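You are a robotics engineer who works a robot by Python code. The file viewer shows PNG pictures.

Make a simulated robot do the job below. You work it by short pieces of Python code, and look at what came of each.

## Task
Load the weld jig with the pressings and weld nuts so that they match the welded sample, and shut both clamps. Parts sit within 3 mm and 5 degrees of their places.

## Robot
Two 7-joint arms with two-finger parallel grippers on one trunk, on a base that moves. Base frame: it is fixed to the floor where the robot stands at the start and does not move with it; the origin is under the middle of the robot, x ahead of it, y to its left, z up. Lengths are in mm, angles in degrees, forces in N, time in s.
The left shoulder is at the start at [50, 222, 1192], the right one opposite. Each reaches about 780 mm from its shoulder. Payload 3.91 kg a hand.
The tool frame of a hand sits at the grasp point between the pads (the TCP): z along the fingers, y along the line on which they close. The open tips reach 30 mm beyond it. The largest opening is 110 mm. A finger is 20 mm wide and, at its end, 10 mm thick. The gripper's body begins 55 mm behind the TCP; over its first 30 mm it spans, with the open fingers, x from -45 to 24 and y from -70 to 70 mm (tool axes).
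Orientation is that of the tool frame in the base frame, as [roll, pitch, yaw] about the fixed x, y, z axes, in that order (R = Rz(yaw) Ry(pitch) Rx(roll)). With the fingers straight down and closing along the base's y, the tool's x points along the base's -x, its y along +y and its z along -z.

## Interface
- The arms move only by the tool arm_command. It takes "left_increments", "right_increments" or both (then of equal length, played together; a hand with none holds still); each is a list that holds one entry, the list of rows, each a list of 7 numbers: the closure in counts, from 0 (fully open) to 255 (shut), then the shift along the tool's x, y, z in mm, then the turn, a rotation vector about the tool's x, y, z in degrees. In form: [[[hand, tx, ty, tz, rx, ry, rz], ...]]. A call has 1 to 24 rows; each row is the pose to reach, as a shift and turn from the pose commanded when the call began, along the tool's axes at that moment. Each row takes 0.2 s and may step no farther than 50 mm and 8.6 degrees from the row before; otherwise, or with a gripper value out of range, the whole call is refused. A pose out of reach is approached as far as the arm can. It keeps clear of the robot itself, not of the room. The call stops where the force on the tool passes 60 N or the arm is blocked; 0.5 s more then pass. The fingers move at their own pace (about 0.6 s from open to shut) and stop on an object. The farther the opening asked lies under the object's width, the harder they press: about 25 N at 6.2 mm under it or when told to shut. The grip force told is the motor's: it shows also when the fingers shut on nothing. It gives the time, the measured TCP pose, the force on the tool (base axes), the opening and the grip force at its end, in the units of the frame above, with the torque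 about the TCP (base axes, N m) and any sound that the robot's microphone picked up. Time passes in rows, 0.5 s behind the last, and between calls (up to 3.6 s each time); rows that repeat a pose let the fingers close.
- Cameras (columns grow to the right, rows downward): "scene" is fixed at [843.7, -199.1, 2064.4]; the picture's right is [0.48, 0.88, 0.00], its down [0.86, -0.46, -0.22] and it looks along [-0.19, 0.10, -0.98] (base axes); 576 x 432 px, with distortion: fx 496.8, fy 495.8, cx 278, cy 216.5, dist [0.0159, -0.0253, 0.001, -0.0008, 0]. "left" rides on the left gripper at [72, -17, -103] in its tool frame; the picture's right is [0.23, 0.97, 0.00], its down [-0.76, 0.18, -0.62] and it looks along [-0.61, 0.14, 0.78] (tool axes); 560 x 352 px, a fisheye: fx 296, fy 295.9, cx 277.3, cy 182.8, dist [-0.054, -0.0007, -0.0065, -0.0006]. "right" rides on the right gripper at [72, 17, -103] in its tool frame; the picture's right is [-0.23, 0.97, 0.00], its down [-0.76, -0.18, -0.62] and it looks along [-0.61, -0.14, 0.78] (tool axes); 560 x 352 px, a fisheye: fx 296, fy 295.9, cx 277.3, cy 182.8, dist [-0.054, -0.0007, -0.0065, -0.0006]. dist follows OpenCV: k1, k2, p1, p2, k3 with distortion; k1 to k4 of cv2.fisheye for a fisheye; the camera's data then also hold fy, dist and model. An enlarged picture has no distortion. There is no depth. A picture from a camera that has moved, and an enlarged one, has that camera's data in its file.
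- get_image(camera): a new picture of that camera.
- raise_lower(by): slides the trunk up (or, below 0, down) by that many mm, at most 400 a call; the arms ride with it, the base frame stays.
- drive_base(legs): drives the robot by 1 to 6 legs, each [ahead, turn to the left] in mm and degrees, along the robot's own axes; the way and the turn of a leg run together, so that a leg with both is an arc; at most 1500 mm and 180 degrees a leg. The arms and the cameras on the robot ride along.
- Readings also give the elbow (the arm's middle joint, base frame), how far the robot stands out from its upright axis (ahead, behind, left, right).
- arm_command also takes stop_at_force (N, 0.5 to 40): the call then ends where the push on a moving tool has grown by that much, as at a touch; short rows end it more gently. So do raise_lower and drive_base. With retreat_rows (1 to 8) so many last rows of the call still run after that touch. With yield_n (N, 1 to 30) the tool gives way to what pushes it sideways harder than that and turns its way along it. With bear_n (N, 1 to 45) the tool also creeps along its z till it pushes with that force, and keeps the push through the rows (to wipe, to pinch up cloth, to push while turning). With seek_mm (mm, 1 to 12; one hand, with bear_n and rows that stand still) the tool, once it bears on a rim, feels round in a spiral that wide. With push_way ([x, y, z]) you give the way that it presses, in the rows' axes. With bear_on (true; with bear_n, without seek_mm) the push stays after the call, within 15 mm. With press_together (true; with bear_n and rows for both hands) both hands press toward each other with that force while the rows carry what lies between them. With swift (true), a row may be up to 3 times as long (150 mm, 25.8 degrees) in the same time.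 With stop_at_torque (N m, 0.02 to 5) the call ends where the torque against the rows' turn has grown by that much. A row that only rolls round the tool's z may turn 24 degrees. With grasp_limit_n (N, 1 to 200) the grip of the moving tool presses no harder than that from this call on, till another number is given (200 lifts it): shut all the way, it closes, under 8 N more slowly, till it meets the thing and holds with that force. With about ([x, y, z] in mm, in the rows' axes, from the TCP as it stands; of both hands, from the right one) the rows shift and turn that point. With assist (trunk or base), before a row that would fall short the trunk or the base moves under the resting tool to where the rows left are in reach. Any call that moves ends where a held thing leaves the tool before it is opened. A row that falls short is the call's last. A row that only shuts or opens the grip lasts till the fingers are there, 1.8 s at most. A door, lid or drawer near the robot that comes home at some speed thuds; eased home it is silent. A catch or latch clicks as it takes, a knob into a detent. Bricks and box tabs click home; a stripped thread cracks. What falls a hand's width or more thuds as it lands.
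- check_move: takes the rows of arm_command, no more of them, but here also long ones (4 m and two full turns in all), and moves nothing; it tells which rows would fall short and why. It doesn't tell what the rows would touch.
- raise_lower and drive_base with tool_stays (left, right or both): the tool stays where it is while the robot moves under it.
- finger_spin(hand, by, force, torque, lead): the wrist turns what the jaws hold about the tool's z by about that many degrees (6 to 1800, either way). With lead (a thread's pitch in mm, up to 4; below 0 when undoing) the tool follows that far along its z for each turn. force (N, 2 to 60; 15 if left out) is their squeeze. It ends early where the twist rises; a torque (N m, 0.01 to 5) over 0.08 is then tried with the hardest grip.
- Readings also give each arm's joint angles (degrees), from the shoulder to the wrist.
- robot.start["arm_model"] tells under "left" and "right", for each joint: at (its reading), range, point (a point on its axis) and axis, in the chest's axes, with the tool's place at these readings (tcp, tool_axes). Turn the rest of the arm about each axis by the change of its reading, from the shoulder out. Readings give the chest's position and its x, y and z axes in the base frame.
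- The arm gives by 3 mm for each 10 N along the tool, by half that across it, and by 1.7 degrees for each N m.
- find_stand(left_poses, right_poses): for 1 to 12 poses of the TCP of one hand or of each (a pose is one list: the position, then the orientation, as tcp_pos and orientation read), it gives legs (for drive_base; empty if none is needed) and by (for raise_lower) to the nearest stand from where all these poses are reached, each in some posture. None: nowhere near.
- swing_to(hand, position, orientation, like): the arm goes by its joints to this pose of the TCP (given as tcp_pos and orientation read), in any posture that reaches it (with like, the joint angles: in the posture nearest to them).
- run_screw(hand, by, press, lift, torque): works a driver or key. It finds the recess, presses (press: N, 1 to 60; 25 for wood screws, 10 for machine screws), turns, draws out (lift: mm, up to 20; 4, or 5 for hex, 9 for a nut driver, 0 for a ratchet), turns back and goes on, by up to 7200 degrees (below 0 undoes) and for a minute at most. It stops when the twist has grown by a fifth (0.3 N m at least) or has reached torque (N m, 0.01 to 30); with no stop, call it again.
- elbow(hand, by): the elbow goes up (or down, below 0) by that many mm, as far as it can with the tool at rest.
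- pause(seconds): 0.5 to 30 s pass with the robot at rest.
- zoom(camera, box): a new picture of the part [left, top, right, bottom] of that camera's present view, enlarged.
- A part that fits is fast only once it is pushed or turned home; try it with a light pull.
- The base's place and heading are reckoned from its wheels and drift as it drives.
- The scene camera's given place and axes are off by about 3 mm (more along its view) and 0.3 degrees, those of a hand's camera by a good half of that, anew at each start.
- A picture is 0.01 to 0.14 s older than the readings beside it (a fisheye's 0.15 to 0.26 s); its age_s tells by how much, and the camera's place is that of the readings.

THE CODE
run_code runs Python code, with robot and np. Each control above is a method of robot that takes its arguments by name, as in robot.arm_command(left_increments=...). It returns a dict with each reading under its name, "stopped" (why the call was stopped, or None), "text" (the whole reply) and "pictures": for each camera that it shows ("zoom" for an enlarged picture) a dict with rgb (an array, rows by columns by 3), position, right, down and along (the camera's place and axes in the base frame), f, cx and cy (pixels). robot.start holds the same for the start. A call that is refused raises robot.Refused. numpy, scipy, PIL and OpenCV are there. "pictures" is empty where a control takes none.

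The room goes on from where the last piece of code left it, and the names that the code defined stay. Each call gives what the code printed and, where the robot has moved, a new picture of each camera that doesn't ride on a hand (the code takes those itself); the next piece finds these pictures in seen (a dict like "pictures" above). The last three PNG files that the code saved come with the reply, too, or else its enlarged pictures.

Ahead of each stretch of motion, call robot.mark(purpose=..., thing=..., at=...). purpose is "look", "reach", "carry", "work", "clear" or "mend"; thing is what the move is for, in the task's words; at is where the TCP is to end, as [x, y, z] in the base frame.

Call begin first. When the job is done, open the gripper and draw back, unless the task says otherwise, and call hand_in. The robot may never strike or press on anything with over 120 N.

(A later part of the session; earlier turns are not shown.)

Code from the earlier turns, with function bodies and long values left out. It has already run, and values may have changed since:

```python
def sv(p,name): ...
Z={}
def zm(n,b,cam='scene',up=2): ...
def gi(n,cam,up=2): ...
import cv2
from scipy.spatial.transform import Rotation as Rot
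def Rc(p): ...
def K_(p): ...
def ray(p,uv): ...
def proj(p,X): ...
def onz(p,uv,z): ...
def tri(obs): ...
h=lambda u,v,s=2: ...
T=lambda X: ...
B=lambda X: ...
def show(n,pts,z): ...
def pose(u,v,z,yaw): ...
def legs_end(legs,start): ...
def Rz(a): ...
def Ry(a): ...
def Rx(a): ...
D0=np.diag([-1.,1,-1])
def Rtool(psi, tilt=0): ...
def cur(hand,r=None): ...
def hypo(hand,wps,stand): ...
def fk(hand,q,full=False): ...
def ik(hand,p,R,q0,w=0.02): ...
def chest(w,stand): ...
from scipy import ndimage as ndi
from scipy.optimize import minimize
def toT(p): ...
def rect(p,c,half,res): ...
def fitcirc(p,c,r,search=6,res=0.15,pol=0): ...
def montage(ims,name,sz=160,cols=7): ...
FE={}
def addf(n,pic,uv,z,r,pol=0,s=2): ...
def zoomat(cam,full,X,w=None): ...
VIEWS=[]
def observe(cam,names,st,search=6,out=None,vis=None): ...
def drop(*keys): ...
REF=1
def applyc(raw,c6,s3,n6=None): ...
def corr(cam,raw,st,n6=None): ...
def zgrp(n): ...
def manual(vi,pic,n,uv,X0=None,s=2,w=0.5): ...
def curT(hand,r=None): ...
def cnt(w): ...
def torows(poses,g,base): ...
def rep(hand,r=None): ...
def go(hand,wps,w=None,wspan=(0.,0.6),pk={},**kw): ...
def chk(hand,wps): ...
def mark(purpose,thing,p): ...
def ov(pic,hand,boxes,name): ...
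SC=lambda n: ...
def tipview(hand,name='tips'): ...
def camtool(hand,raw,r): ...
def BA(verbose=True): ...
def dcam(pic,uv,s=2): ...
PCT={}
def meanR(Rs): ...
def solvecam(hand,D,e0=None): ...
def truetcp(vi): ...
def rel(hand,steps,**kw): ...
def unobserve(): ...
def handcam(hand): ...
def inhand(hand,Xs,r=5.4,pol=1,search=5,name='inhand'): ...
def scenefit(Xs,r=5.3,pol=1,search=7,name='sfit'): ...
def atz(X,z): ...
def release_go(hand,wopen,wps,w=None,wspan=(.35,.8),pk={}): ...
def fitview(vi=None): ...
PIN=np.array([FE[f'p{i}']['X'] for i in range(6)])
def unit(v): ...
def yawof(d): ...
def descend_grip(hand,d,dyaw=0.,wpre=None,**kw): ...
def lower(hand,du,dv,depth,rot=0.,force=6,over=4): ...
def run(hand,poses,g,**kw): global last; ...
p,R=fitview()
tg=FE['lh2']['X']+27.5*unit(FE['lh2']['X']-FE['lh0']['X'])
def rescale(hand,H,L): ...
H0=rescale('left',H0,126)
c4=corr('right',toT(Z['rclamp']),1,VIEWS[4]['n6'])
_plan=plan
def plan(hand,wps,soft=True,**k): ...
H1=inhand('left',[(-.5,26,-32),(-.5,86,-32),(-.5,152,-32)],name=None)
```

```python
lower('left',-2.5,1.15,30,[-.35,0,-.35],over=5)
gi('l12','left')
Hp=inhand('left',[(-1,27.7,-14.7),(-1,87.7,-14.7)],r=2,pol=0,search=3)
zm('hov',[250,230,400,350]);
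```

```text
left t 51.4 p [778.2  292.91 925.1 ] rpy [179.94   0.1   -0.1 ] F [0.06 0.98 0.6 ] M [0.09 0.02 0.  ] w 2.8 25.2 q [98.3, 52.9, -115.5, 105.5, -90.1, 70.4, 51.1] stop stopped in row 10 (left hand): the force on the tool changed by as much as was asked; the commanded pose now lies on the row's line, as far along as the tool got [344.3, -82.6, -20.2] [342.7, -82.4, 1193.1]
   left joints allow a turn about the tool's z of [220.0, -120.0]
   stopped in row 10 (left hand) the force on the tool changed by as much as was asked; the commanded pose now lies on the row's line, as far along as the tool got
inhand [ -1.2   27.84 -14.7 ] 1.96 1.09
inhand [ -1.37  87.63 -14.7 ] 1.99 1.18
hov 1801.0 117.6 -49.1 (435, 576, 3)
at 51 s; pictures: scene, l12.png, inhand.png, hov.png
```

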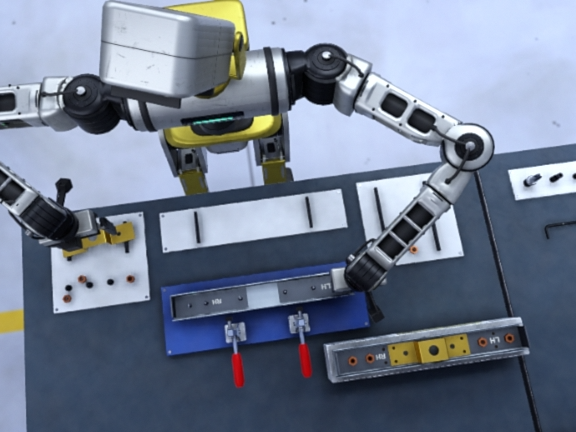

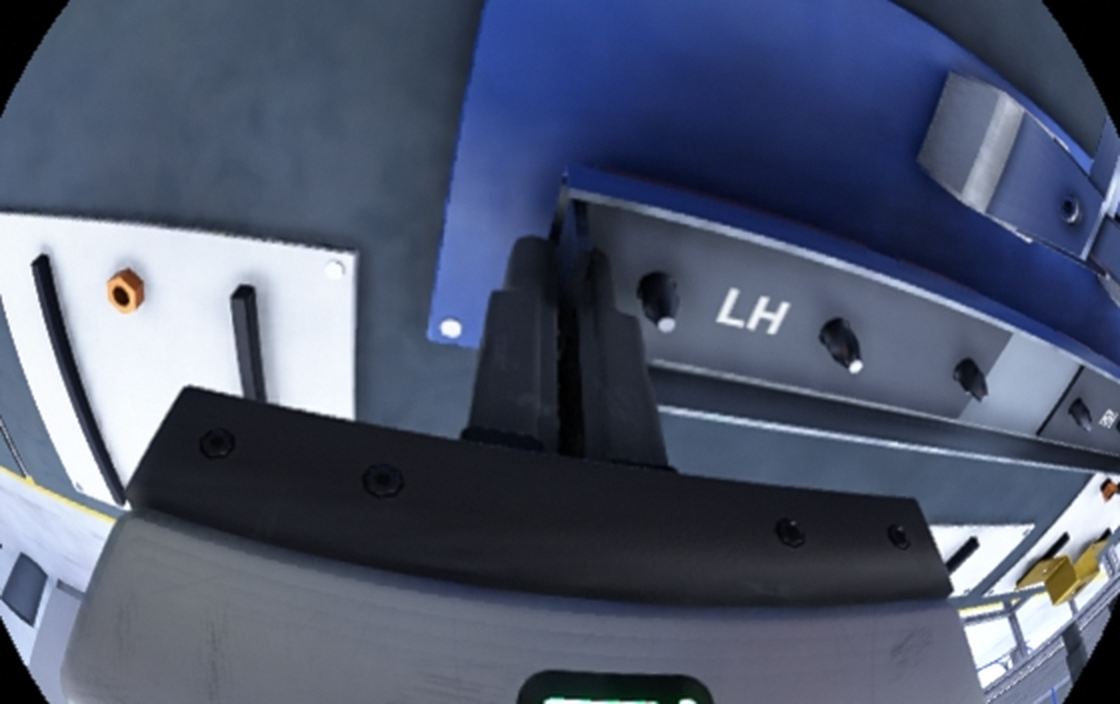

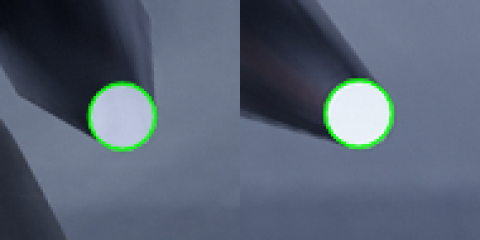

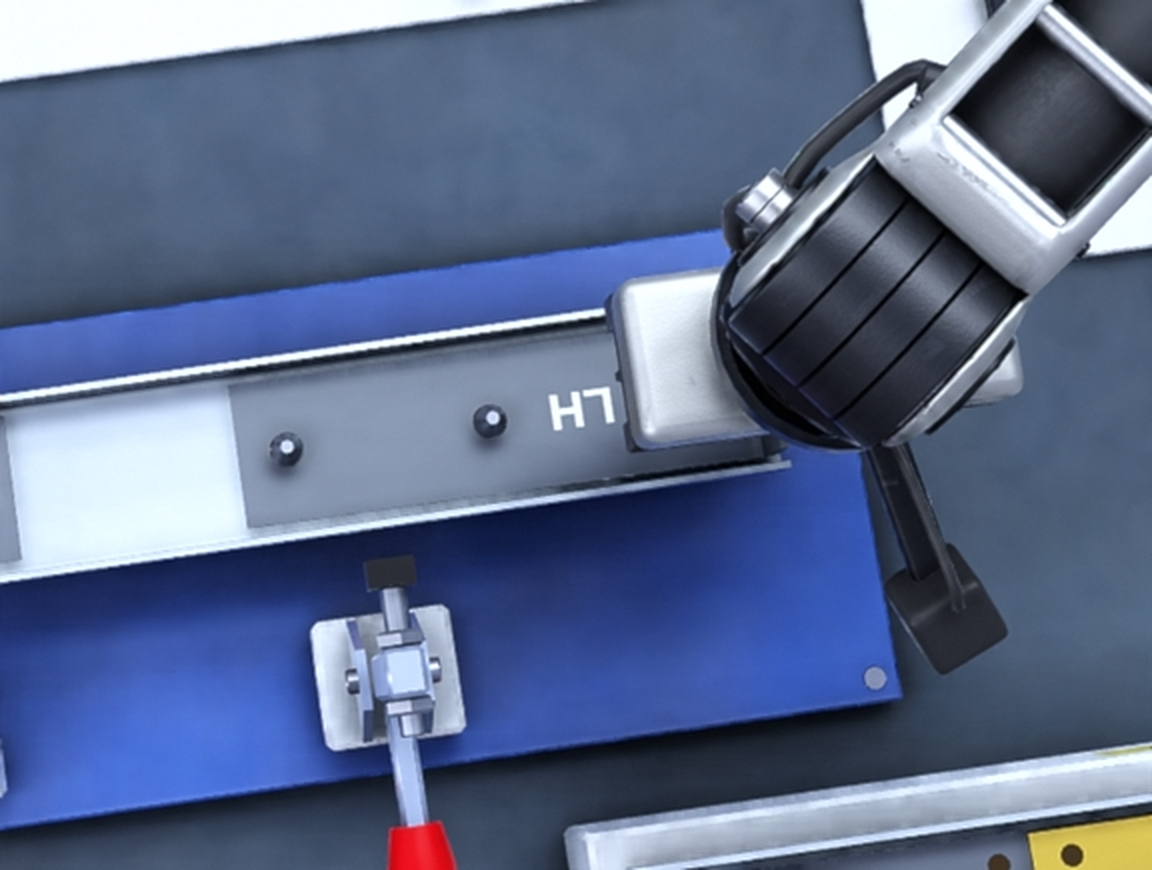

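```python
def fithex(p,c,af=19,res=0.12,free=1.):
    im=rect(p,c,16,res);n=im.shape[0]//2
    f_=cv2.GaussianBlur(np.sqrt(im.astype(np.float32)),(0,0),1.5);gy,gx=np.gradient(f_,axis=(0,1))
    tt=np.linspace(-.45,.45,11)
    def sc(x):
        a=np.radians(x[2]+60*np.arange(6))[:,None];nu,nv=-np.sin(a),np.cos(a);r=x[3]/2/res
        y=n+x[0]/res+r*(nu+tt*nv);xx=n+x[1]/res+r*(nv-tt*nu)
        d=sum(np.abs(ndi.map_coordinates(gy[...,k],[y,xx],order=1)*nu+ndi.map_coordinates(gx[...,k],[y,xx],order=1)*nv) for k in range(3))
        return np.sqrt(d+1e-4).mean()-0.15*(x[0]**2+x[1]**2)/free
    a0=max(range(-30,30,2),key=lambda a:sc([0,0,a,af]));x0=np.array([0,0,a0,af],float)
    x=minimize(lambda x:-sc(x),x0,method='Nelder-Mead',options=dict(initial_simplex=np.vstack([x0,x0+np.diag([.2,.2,1.5,.3])]))).x
    a=np.radians(x[2]+30+60*np.arange(6));r=x[3]/2/np.cos(np.pi/6)/res;vis=im.copy()
    cv2.polylines(vis,[np.int32(np.c_[n+x[1]/res+r*np.cos(a),n+x[0]/res-r*np.sin(a)]*16)],True,(0,255,0),1,cv2.LINE_AA,4)
    return x,vis
for n,q,z in (('nA',(377,349),860.7),('nB',(195,584),860.7),('nC',(956,347),871)): FE[n]=dict(X=onz(SC('nuts'),h(*q),z),r=5.3,pol=1)
ims=[]
observe('scene',['nA','nB','nC'],0,2,vis=ims)
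observe('right',['nA','nB','nC','sr0','sr1','sr2','sc0','sc1','br0','br1','bt'],1,4,vis=ims)
BA();vR=len(VIEWS)-1;pR,RR_=fitview(vR)
full=corr('scene',VIEWS[0]['raw'],0)
for n,X in [(n,FE[n]['X']) for n in('nL','nA','nB','nC')]+[('s0',[949.5,264.4,940.7]),('s1',[949.2,302.6,940.7])]+[(f's{i+2}',onz(SC('samL'),h(*q),940.7)) for i,q in enumerate([(514,449),(836,402)])]:
    x,v=fithex(zoomat('scene',full,X),np.array(X));ims.append((n,v));print(n,X,x)
    if n in FE: FE[n]['yaw']=x[2]
montage(ims,'nutsfit')
PEG=[onz(SC('nuts'),h(*q),858) for q in [(224,457),(474,422),(724,388)]];print(PEG)
```

```text
10 nA [ 679.13 -338.9   860.7 ] [-0.15 -0.09] 5.2 0.75
10 nB [ 721.22 -376.73  860.7 ] [0.24 0.08] 5.21 0.69
10 nC [ 696.08 -221.05  871.  ] [0.09 0.12] 5.05 1.11
11 nA [ 678.22 -337.83  860.7 ] [-1.06  0.98] 5.27 1.18
11 nB [ 720.1  -375.61  860.7 ] [-0.88  1.21] 5.29 1.08
11 nC [ 692.83 -221.69  871.  ] [-3.15 -0.53] 5.19 1.22
11 sr0 [ 538.59 -403.07  852.85] [-0.81  1.24] 3.87 0.85
11 sr1 [ 742.23 -402.58  852.85] [-1.28  1.11] 3.99 0.82
11 sr2 [ 537.93 -189.68  852.85] [-0.84  0.5 ] 3.86 0.93
11 sc0 [ 547.7  -133.78  852.85] [-0.9   0.35] 3.88 1.0
11 sc1 [ 631.57 -133.41  852.85] [-1.07  0.38] 3.94 0.86
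11 br0 [ 594.6  -344.03  864.67] [-0.9   0.84] 5.43 1.25
11 br1 [ 580.43 -241.45  864.67] [-1.27  0.4 ] 5.21 1.06
11 bt [ 587.79 -292.61  899.35] [-0.55  0.93] 11.05 0.52
rms 0.12 [(0, 'armtopL', 0.4), (4, 'armtopL', 0.4), (2, 'bt', 0.4), (2, 'sj0', 0.4), (4, 'endL', 0.4), (0, 'sc3', 0.3)]
{'scene': array([ 1.42,  2.13,  2.28,  0.24, -0.01, -0.01]), 'left': array([ 0.51, -0.89, -2.99,  0.05, -0.  ,  0.24]), 'right': array([-1.31, -0.04,  1.17, -0.24,  0.01, -0.06])} {0: array([-0.02,  3.03,  0.24]), 1: array([0., 0., 0.])}
{'armtopL': 1012.8, 'begL': 929.6, 'br': 864.3, 'bt': 899.6, 'ch': 864.4, 'endL': 927.7, 'hingeL': 928.6, 'lh': 865.5, 'nA': 860.7, 'nB': 860.5, 'nC': 868.6, 'nL': 860.4, 'pin': 910.2, 'pout': 910.2, 'rh': 865.5, 'sj': 863.1, 'tray': 852.6}
[[ 1.13  0.08 -0.65  0.04 -0.02  0.05]
 [-0.46 -0.55  1.15 -0.09  0.06 -0.07]
 [-0.   -0.    0.   -0.    0.    0.  ]
 [ 0.49  0.8   1.89 -0.02  0.01 -0.41]
 [ 0.    0.   -0.    0.   -0.    0.  ]
 [ 0.47 -0.39  0.4  -0.03 -0.   -0.01]]
n6 [ 0.48 -0.43  0.41 -0.02  0.   -0.01] {'nA': 0.03, 'nB': 0.01, 'nC': 0.03, 'sr0': 0.1, 'sr1': 0.03, 'sr2': 0.03, 'sc0': 0.01, 'sc1': 0.02, 'br0': 0.07, 'br1': 0.25, 'bt': 0.11}
true tcp [ 598.05 -290.51  969.34] [ 7.3   0.15 -0.07]
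nL [716.97 467.55 860.41] [ 0.11 -0.1  -7.58 17.08]
nA [ 679.02 -339.04  860.68] [ 0.02 -0.    9.97 16.94]
nB [ 721.11 -376.93  860.52] [ 0.01  0.04 35.73 16.96]
nC [ 695.6  -221.95  868.56] [-0.    0.02  0.03 16.85]
s0 [949.5, 264.4, 940.7] [-0.55 -0.12  0.2  17.25]
s1 [949.2, 302.6, 940.7] [-0.4  -0.24  0.   17.27]
s2 [947.9  552.69 940.7 ] [-0.12 -0.14  0.06 17.24]
s3 [947.69 612.76 940.7 ] [-0.18 -0.14  0.03 17.25]
[array([ 696.18, -371.31,  858.  ]), array([ 695.94, -321.51,  858.  ]), array([ 695.91, -271.6 ,  858.  ])]
at 51 s; pictures: nutsfit.png
```

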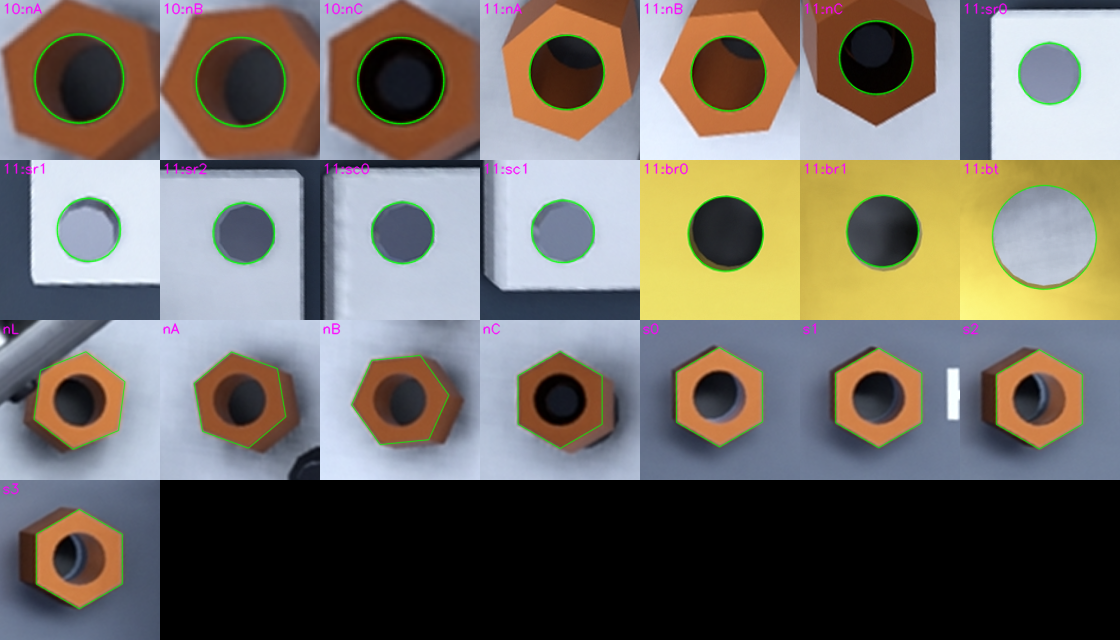

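```python
PIN=np.array([FE[f'p{i}']['X'] for i in range(6)]);SCP=corr('scene',VIEWS[0]['raw'],0)['position'];JY=yawof(PIN[5]-PIN[0]);print(PIN,JY)
mark('clear','LH end pressing',(778,295,975))
rel('left',[(0,0,0,14),(0,0,14),(0,0,38),(-1,3,52)])
mark('reach','weld nut',(717,467.5,883))
go('left',[(720,460,975,173),(717,467.5,912,172.4)],w=30,pk=dict(blend=35))
gi('l13','left')
observe('left',['nL','sl0','sl1','sl2','sl3','sj2','sc3'],1,5);p,R=fitview()
```

```text
[[780.1  -81.6  910.22]
 [780.   -43.63 910.22]
 [779.65  36.42 910.24]
 [779.25 140.33 910.24]
 [779.04 206.38 910.22]
 [778.79 266.46 910.22]] 0.21577168270602065
left t 52.6 p [774.03 295.52 977.4 ] rpy [179.94  -0.3   -0.1 ] F [-0.29 -0.64  0.  ] M [0.01 0.   0.01] w 14.1 0.1 q [103.8, 55.4, -112.1, 107.9, -85.8, 77.2, 50.3] stop None [344.3, -82.6, -20.2] [342.7, -82.3, 1193.1]
   left joints allow a turn about the tool's z of [220.0, -120.0]
left t 54.5 p [719.3 467.  912.3] rpy [172.74  -0.1   -0.01] F [0.6  0.12 0.8 ] M [ 0.02 -0.    0.  ] w 30.9 0.0 q [96.9, 81.6, -115.1, 104.7, -93.7, 72.1, 15.7] stop None [344.3, -82.6, -20.2] [342.7, -82.4, 1193.1]
   left joints allow a turn about the tool's z of [180.0, -150.0]
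12 nL [715.89 465.81 860.41] [-1.08 -1.75] 5.3 1.06
12 sl0 [533.75 367.43 852.55] [-2.71  2.03] 4.1 0.13
12 sl1 [739.15 364.66 852.55] [-1.25 -1.61] 3.93 0.85
12 sl2 [536.68 575.15 852.55] [ 1.02 -4.11] 4.0 0.14
12 sl3 [738.66 578.54 852.55] [-0.96 -1.64] 3.97 0.66
12 sj2 [730.2  318.48 863.06] [-1.44 -1.74] 3.53 0.79
12 sc3 [629.08 308.22 852.55] [-1.6  -1.55] 4.02 1.03
n6 [1.38 1.21 0.21 0.15 0.04 0.06] {'nL': 0.23, 'sl0': 3.67, 'sl1': 0.12, 'sl2': 2.0, 'sl3': 0.24, 'sj2': 0.05, 'sc3': 0.07}
true tcp [719.21 468.12 913.08] [172.67   0.21  -0.02]
at 55 s; pictures: scene, l13.png, obs_left.png
```

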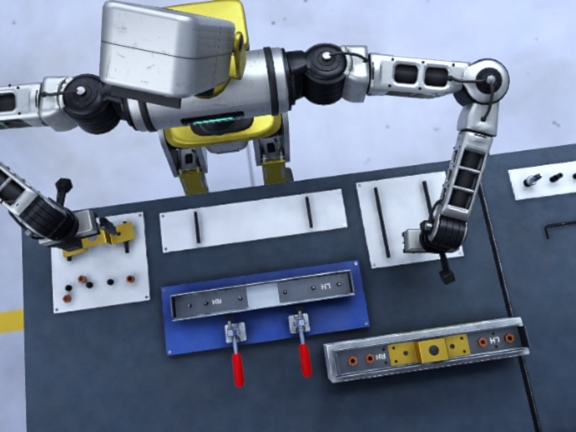

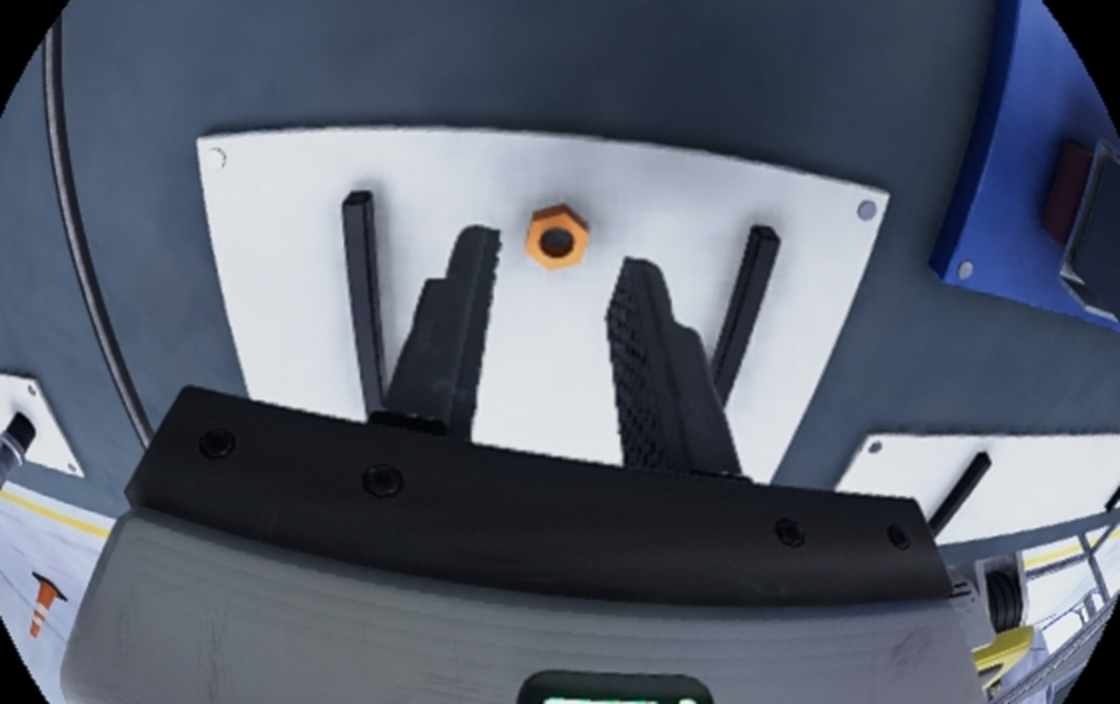

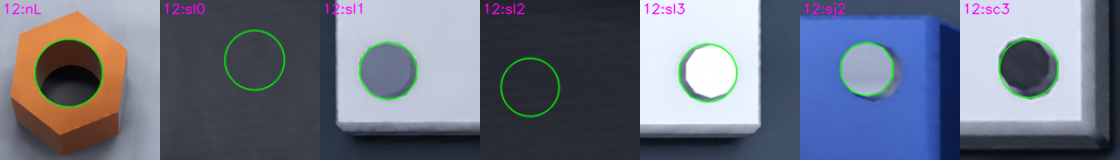

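```python
drop('12:sl0','12:sl2');p,R=fitview()
def visible(hand,names):
    full=corr(hand,toT(robot.get_image(camera=hand)['pictures'][hand]),REF);out=[]
    for n in names:
        x,y=proj(full,FE[n]['X'])[0];lim=193+(x-90)*.147 if hand=='left' else 240-(x-100)*.147
        if 8<y<lim-6 and np.hypot(x-277,y-183)<285 and 10<x<550: out.append(n)
    return out
SCREWS=[n for n in FE if n[0]=='s']
tg=atz(FE['nL']['X'],883.3)
descend_grip('left',tg-p,-.2,24)
observe('left',visible('left',SCREWS),1,4);p,R=fitview()
zn=FE['nL']['X'][2]-p[2]
N=inhand('left',[(0,0,zn)],r=5.3)
gi('l14','left');
```

```text
n6 [ 1.06  1.66  0.02  0.02 -0.02  0.09] {'nL': 0.16, 'sl1': 0.07, 'sl3': 0.02, 'sj2': 0.05, 'sc3': 0.11}
true tcp [719.02 468.31 912.82] [172.7    0.14  -0.14]
left t 56.0 p [716.76 466.37 884.  ] rpy [172.24  -0.41   0.05] F [-0.61  1.05  6.9 ] M [-0.    0.03 -0.03] w 16.5 24.6 q [96.8, 79.8, -120.9, 103.4, -94.8, 66.1, 16.1] stop None [344.3, -82.6, -20.2] [342.4, -83.5, 1192.8]
   left joints allow a turn about the tool's z of [180.0, -150.0]
13 sl1 [739.02 363.53 852.55] [-1.38 -2.74] 4.02 0.83
13 sl3 [738.28 580.06 852.55] [-1.35 -0.12] 4.02 0.68
13 sj2 [729.93 316.53 863.06] [-1.71 -3.69] 3.57 0.75
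n6 [ 0.7   1.27 -1.68  0.04 -0.01  0.01] {'sl1': 0.05, 'sl3': 0.01, 'sj2': 0.08}
true tcp [717.32 467.62 884.02] [172.35  -0.24   0.02]
inhand [  0.31   0.15 -23.61] 5.29 0.96
at 56 s; pictures: scene, obs_left.png, inhand.png, l14.png
```

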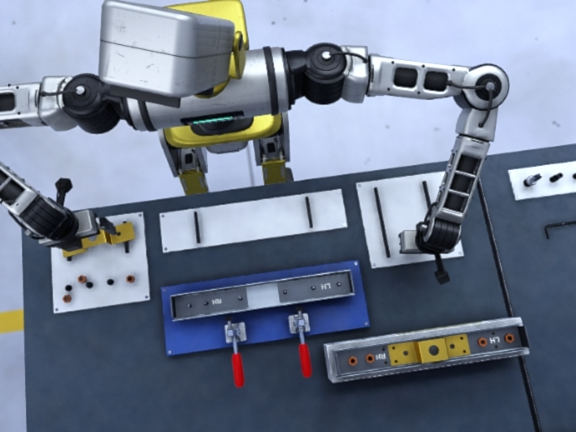

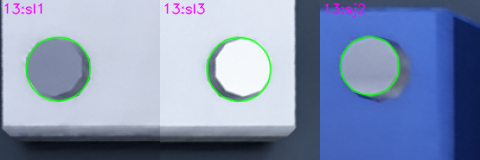

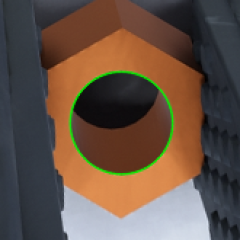

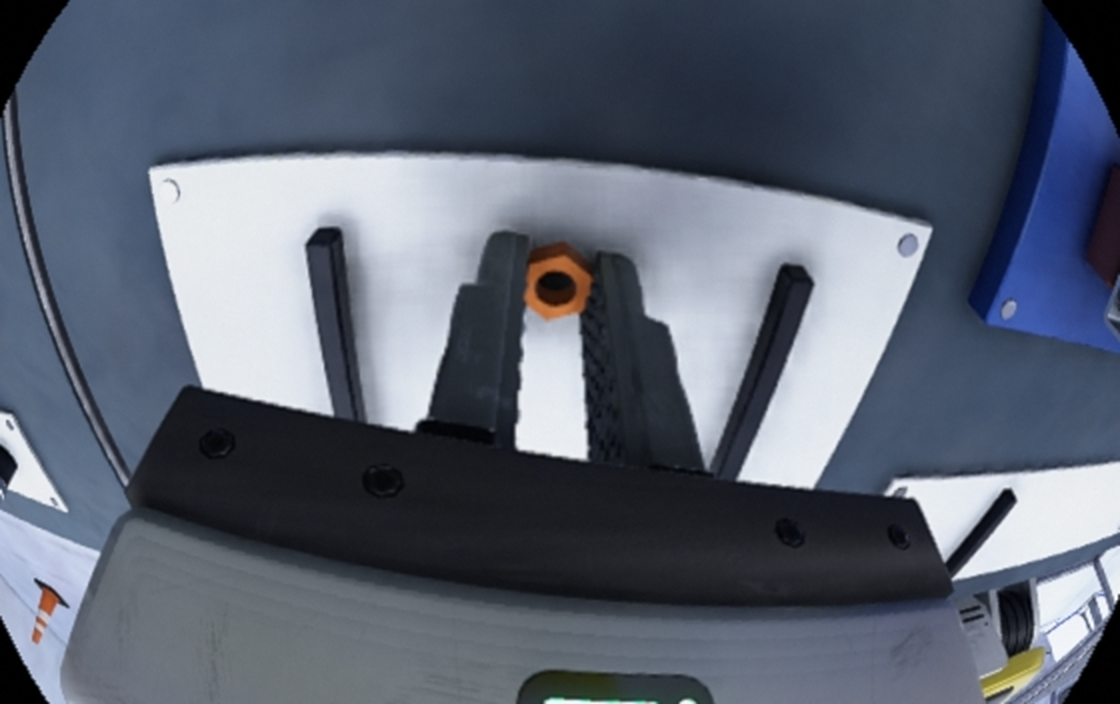

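```python
NH=N[0]
mark('carry','weld nut',(*PIN[5][:2],925))
go('left',[(717,466,975,168),(778,270,1003,121),(*PIN[5][:2],967,120.2)],pk=dict(blend=35))
gi('l15','left')
N=inhand('left',[NH],r=5.3,name=None)
observe('left',visible('left',SCREWS+['p5','p4']),1,4);p,R=fitview()
def nutworld(p,R,n): return p+R@D0@n
print(nutworld(p,R,N[0])-PIN[5])
```

```text
left t 58.6 p [778.81 267.52 965.6 ] rpy [120.54   0.31  -0.07] F [-0.52 -0.62 -0.3 ] M [-0.01  0.03  0.  ] w 16.5 25.2 q [102.1, 50.1, -112.5, 106.6, -85.9, 75.2, -5.4] stop None [344.3, -82.6, -20.2] [342.2, -84.1, 1192.2]
   left joints allow a turn about the tool's z of [160.0, -180.0]
inhand [  0.33   0.19 -23.61] 5.29 0.9
14 sc3 [627.6  310.2  852.55] [-3.07  0.44] 4.05 0.7
14 sl1 [741.36 362.45 852.55] [ 0.96 -3.83] 4.12 0.17
14 sj2 [734.49 314.01 863.06] [ 2.85 -6.22] 0.0 1.14
14 sj3 [874.61 321.42 863.06] [-1.02  0.64] 3.55 0.88
14 p5 [776.79 266.65 910.22] [-2.    0.19] 2.01 1.24
14 p4 [777.17 205.94 910.22] [-1.88 -0.44] 2.0 1.19
n6 [ 1.4  -0.36 -1.26  0.27  0.03  0.05] {'sc3': 0.93, 'sl1': 3.34, 'sj2': 6.21, 'sj3': 0.77, 'p5': 0.4, 'p4': 0.13}
true tcp [779.54 267.39 966.04] [120.68   0.29   0.04]
[ 0.3   1.13 32.22]
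at 59 s; pictures: scene, l15.png, obs_left.png
```

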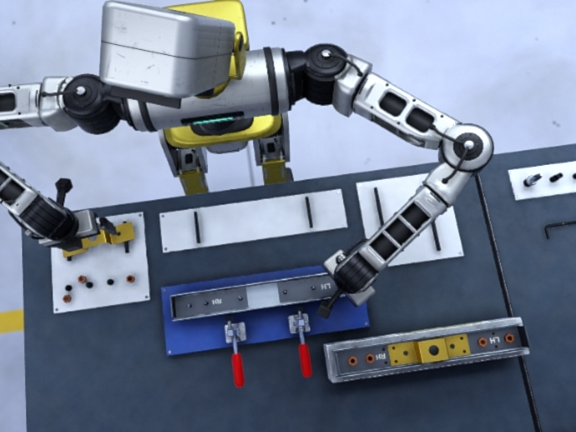

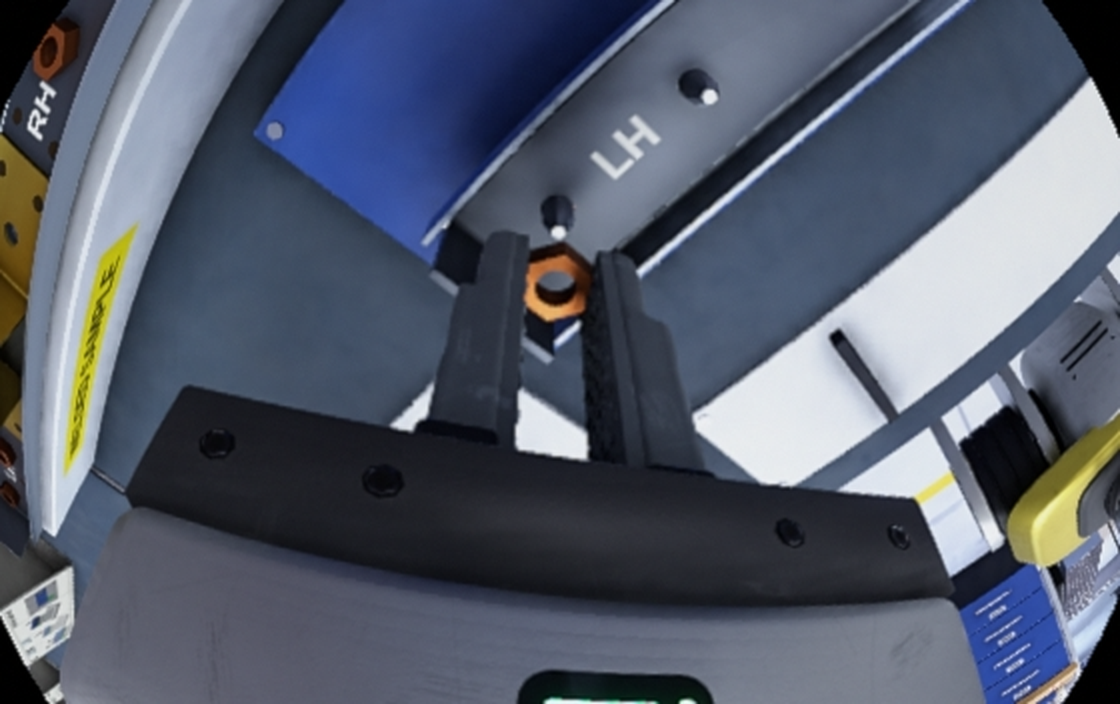

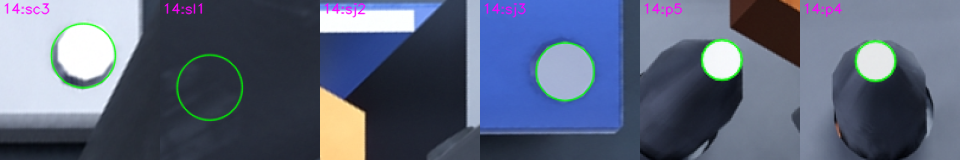

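```python
drop('14:sl1','14:sj2');p,R=fitview()
e=nutworld(p,R,N[0])-PIN[5];print(e)
assert np.hypot(*e[:2])<3
lower('left',-e[0],-e[1],e[2]+8.5,-.3,force=5,over=3)
gi('l16','left')
N=inhand('left',[NH],r=5.3,name=None)
observe('left',visible('left',['sj3','p5','p4']),1,4);p,R=fitview();print(nutworld(p,R,N[0])-PIN[5])
```

```text
n6 [ 1.29  0.39 -1.69 -0.02 -0.02 -0.02] {'sc3': 0.02, 'sj3': 0.04, 'p5': 0.07, 'p4': 0.04}
true tcp [779.58 267.68 965.3 ] [120.61   0.24  -0.25]
[ 0.35  1.31 31.47]
left t 61.7 p [779.13 266.36 925.2 ] rpy [119.94   0.3   -0.29] F [-0.19 -0.07  0.4 ] M [-0.02  0.02  0.  ] w 16.5 25.1 q [97.1, 48.9, -113.9, 105.2, -90.0, 70.9, -5.0] stop stopped in row 12 (left hand): the force on the tool changed by as much as was asked; the commanded pose now lies on the row's line, as far along as the tool got [344.3, -82.6, -20.2] [342.1, -84.1, 1192.1]
   left joints allow a turn about the tool's z of [160.0, -170.0]
   stopped in row 12 (left hand) the force on the tool changed by as much as was asked; the commanded pose now lies on the row's line, as far along as the tool got
inhand [  0.3    0.22 -23.61] 5.35 0.81
15 sj3 [874.38 321.46 863.06] [-1.26  0.69] 3.57 0.89
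15 p5 [775.52 266.8  910.22] [-3.28  0.34] 1.99 1.02
15 p4 [775.66 205.44 910.22] [-3.38 -0.95] 2.03 1.2
n6 [ 2.09  0.87 -2.63  0.02 -0.01  0.05] {'sj3': 0.09, 'p5': 0.04, 'p4': 0.09}
true tcp [779.05 266.86 925.08] [120.09   0.29  -0.16]
[-0.2   0.49 -8.75]
at 62 s; pictures: scene, l16.png, obs_left.png
```

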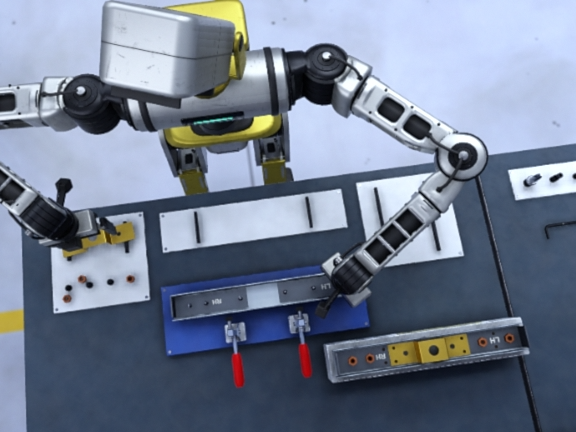

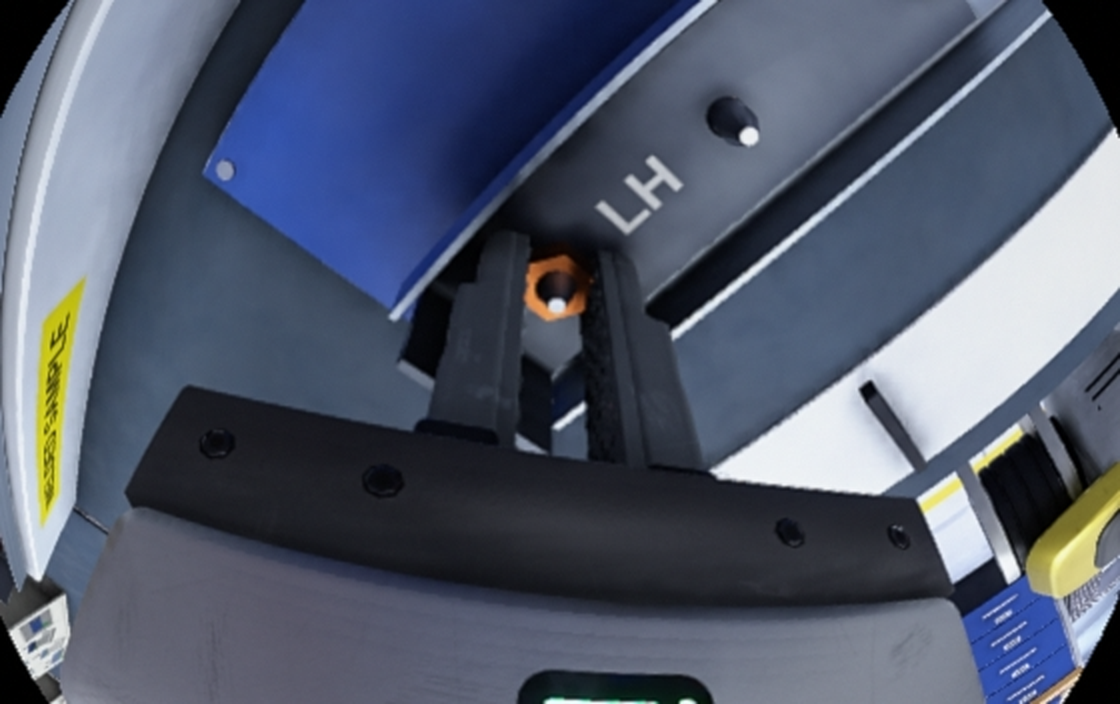

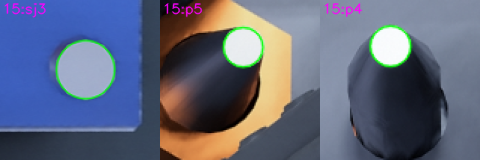

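```python
mark('clear','weld nut',(810,400,1060))
release_go('left',21.5,[(779,266.5,985,120),(810,400,1060,175)],w=44,wspan=(.5,.9),pk=dict(blend=22))
observe('right',visible('right',['sr0','sr1','sr2','sc0','sc1','br0','br1','bt']),1,4);p,R=fitview()
tg=atz((FE['br0']['X']+FE['br1']['X'])/2,909);by=yawof(FE['br1']['X']-FE['br0']['X']);dy=by-Rot.from_matrix(R@D0.T).as_euler('zyx',degrees=True)[0];d=tg-p;print(tg,d,by,dy)
assert np.linalg.norm(d-[-9.6,-2.9,-60])<5
mark('reach','yellow bridge pressing',tg)
rel('right',[(d[0]*.4,d[1]*.5,d[2]*.25,94,dy/2),(d[0],d[1],d[2]*.65,80,dy),(*d[:2],d[2]*.92,78,dy),(*d,76,dy),(*d,0,dy)])
gi('r3','right');zm('hov',[250,230,400,350]);
```

```text
left t 64.9 p [ 808.4   401.17 1060.8 ] rpy [175.14   0.09   0.11] F [-0.06  0.73  0.4 ] M [-0.02  0.    0.02] w 43.5 0.0 q [112.5, 61.4, -109.7, 91.8, -79.5, 90.2, 23.3] stop None [344.3, -82.6, -20.2] [342.2, -84.1, 1192.5]
   left joints allow a turn about the tool's z of [190.0, -150.0]
16 sr0 [ 538.79 -403.72  852.55] [-0.42  0.94] 3.87 0.86
16 sr1 [ 742.41 -403.2   852.55] [-0.93  0.8 ] 3.99 0.81
16 sc0 [ 547.81 -134.36  852.55] [-0.5   0.15] 3.88 0.98
16 sc1 [ 631.72 -133.98  852.55] [-0.63  0.17] 3.93 0.84
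16 br0 [ 594.77 -344.7   864.31] [-0.54  0.59] 5.44 1.26
16 br1 [ 580.59 -242.02  864.31] [-0.8   0.28] 5.22 1.05
16 bt [ 587.74 -293.25  899.59] [-0.52  0.46] 11.0 0.52
n6 [ 0.45 -0.33  0.57 -0.03  0.01 -0.01] {'sr0': 0.12, 'sr1': 0.03, 'sc0': 0.02, 'sc1': 0.03, 'br0': 0.06, 'br1': 0.23, 'bt': 0.1}
true tcp [ 598.03 -290.45  969.6 ] [ 7.29  0.14 -0.08]
[ 588.35 -293.8   909.  ] [ -9.68  -3.35 -60.6 ] 7.701941986405604 0.40954515765966626
right t 67.0 p [ 589.77 -294.48  909.1 ] rpy [ 7.84  0.2  -0.03] F [-0.15  0.69 -0.1 ] M [-0.   -0.02  0.04] w 59.8 25.0 q [81.3, 97.2, -106.6, 139.9, 71.0, -73.3, 38.0] stop None [344.3, -82.6, -20.2] [342.2, -84.1, 1192.5]
   right joints allow a turn about the tool's z of [130.0, -210.0]
hov 1801.0 117.6 -49.1 (435, 576, 3)
at 67 s; pictures: scene, obs_right.png, r3.png, hov.png
```

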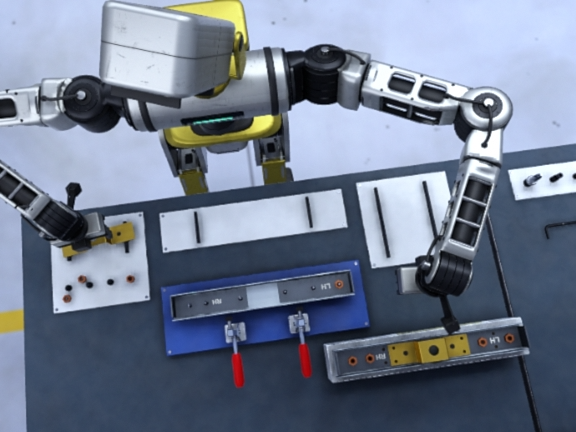

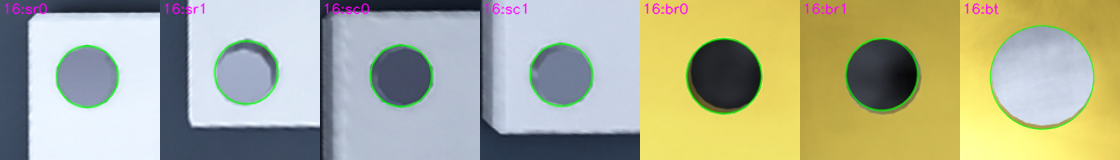

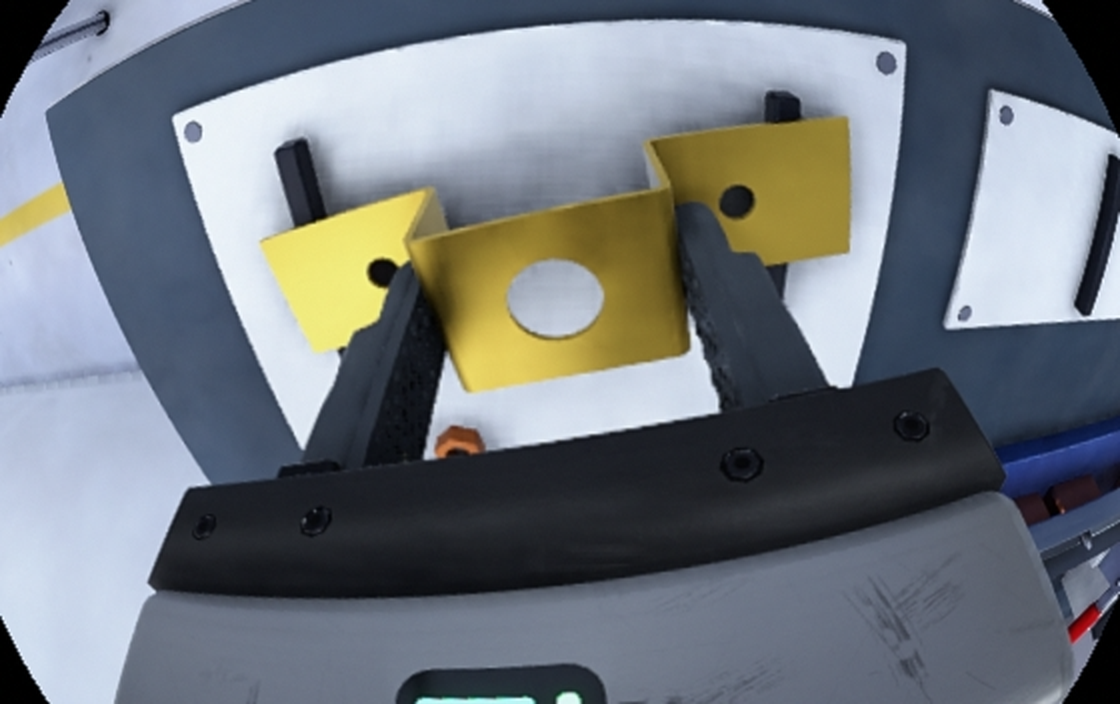

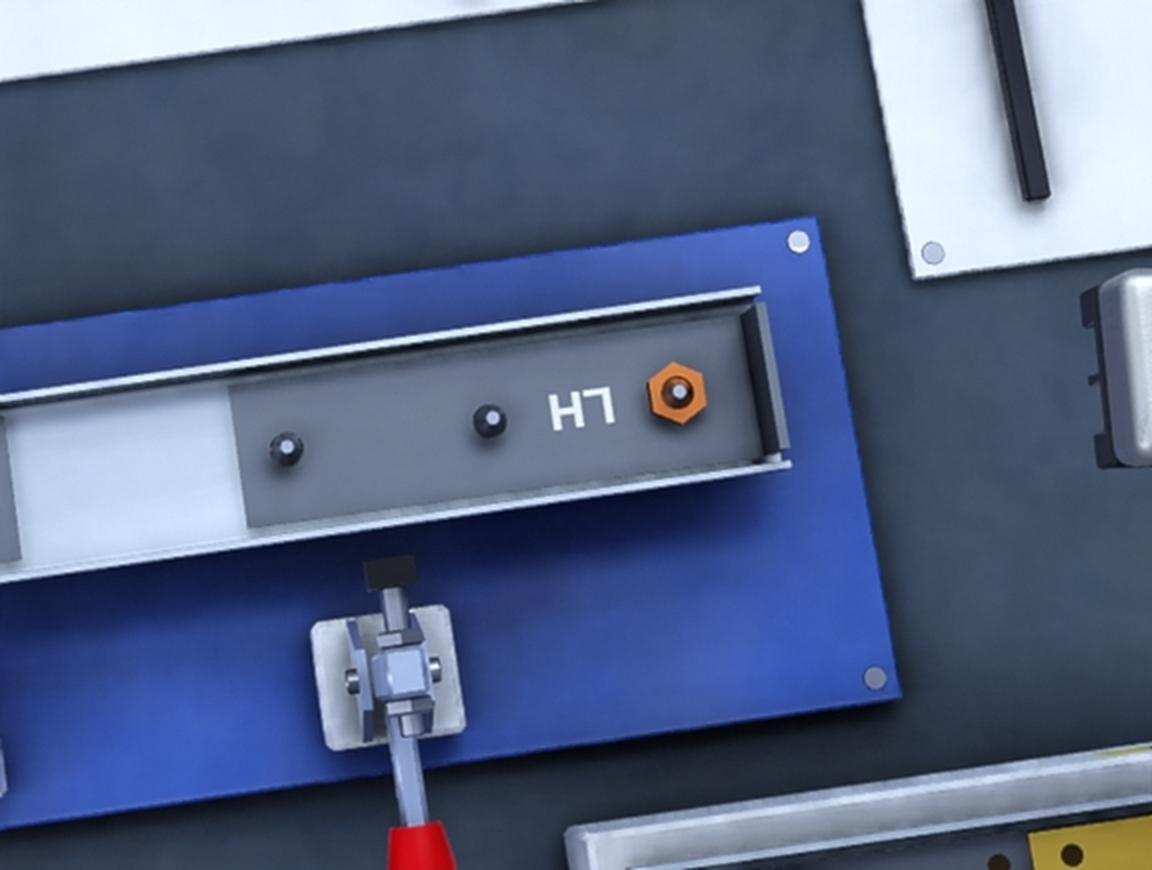

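```python
observe('right',visible('right',['sr0','sr2','sc0','sc1']),1,4);p,R=fitview()
zb=FE['br0']['X'][2]-p[2]
HB=inhand('right',[(0,-52,zb),(0,52,zb)],name=None);HT=inhand('right',[(0,0,zb+35.2)],r=11,pol=0,name=None)
c=(PIN[2]+PIN[3])/2;tgt=c-np.r_[HB.mean(0)[:2],0];print(tgt)
assert np.linalg.norm(tgt-c)<4
mark('carry','yellow bridge pressing',(*tgt[:2],939.5))
go('right',[(594,-292,975,7.6),(770,82,1020,.3),(*tgt[:2],966,.2)],pk=dict(blend=40,vmax=44))
gi('r4','right')
HB=inhand('right',HB,name=None)
observe('right',visible('right',SCREWS+['p0','p1','p4','p5']),1,4);p,R=fitview()
print([nutworld(p,R,x)-PIN[i] for x,i in zip(HB,(2,3))])
zm('hov',[200,235,330,335]);
```

```text
17 sr0 [ 537.53 -405.74  852.55] [-1.67 -1.08] 3.95 0.82
17 sr2 [ 537.08 -190.95  852.55] [-1.43 -0.39] 3.9 0.91
17 sc0 [ 546.95 -134.67  852.55] [-1.35 -0.15] 3.91 1.05
17 sc1 [ 631.5  -134.3   852.55] [-0.85 -0.15] 4.04 0.85
n6 [ 1.6   0.77 -0.57 -0.02  0.01  0.05] {'sr0': 0.06, 'sr2': 0.03, 'sc0': 0.04, 'sc1': 0.1}
true tcp [ 588.79 -293.8   909.51] [7.76 0.17 0.04]
inhand [ -0.38 -52.17 -45.2 ] 5.44 0.92
inhand [ -0.17  51.95 -45.2 ] 5.44 0.91
inhand [ -0.4   -0.02 -10.  ] 11.02 0.65
[779.73  88.48 910.24]
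right t 70.6 p [779.14  89.11 966.2 ] rpy [0.04 0.   0.  ] F [ 0.89 -0.1  -1.1 ] M [ 0.02 -0.05  0.01] w 59.8 24.9 q [88.7, 5.5, -95.1, 82.9, 89.4, -84.7, 78.0] stop None [344.3, -82.6, -20.2] [342.3, -84.0, 1192.3]
   right joints allow a turn about the tool's z of [90.0, -250.0]
inhand [ -0.31 -52.14 -45.2 ] 5.46 0.93
inhand [ -0.14  51.98 -45.2 ] 5.47 1.08
18 sr3 [ 738.59 -190.56  852.55] [-3.94 -0.77] 4.01 0.82
18 sj0 [ 729.91 -144.46  863.06] [-3.37 -0.58] 3.55 1.01
18 sj1 [ 874.12 -145.49  863.06] [-3.22 -2.33] 3.55 0.93
18 sj3 [876.87 318.62 863.06] [ 1.24 -2.15] 3.53 0.68
18 p0 [777.52 -82.68 910.22] [-2.58 -1.08] 2.04 1.33
18 p1 [777.73 -44.51 910.22] [-2.27 -0.88] 2.0 1.06
18 p4 [779.34 205.64 910.22] [ 0.3  -0.74] 1.98 1.1
18 p5 [779.58 265.37 910.22] [ 0.79 -1.09] 2.06 1.03
n6 [ 0.75 -0.08 -0.    0.05 -0.01  0.6 ] {'sr3': 0.11, 'sj0': 0.05, 'sj1': 0.14, 'sj3': 0.04, 'p0': 0.08, 'p1': 0.06, 'p4': 0.13, 'p5': 0.08}
true tcp [779.08  90.79 966.13] [ 0.42  0.05 -0.01]
[array([-0.55,  2.22, 10.7 ]), array([-0.73,  2.42, 10.68])]
hov 2161.3 344.3 -80.6 (435, 576, 3)
at 71 s; pictures: scene, r4.png, obs_right.png, hov.png
```

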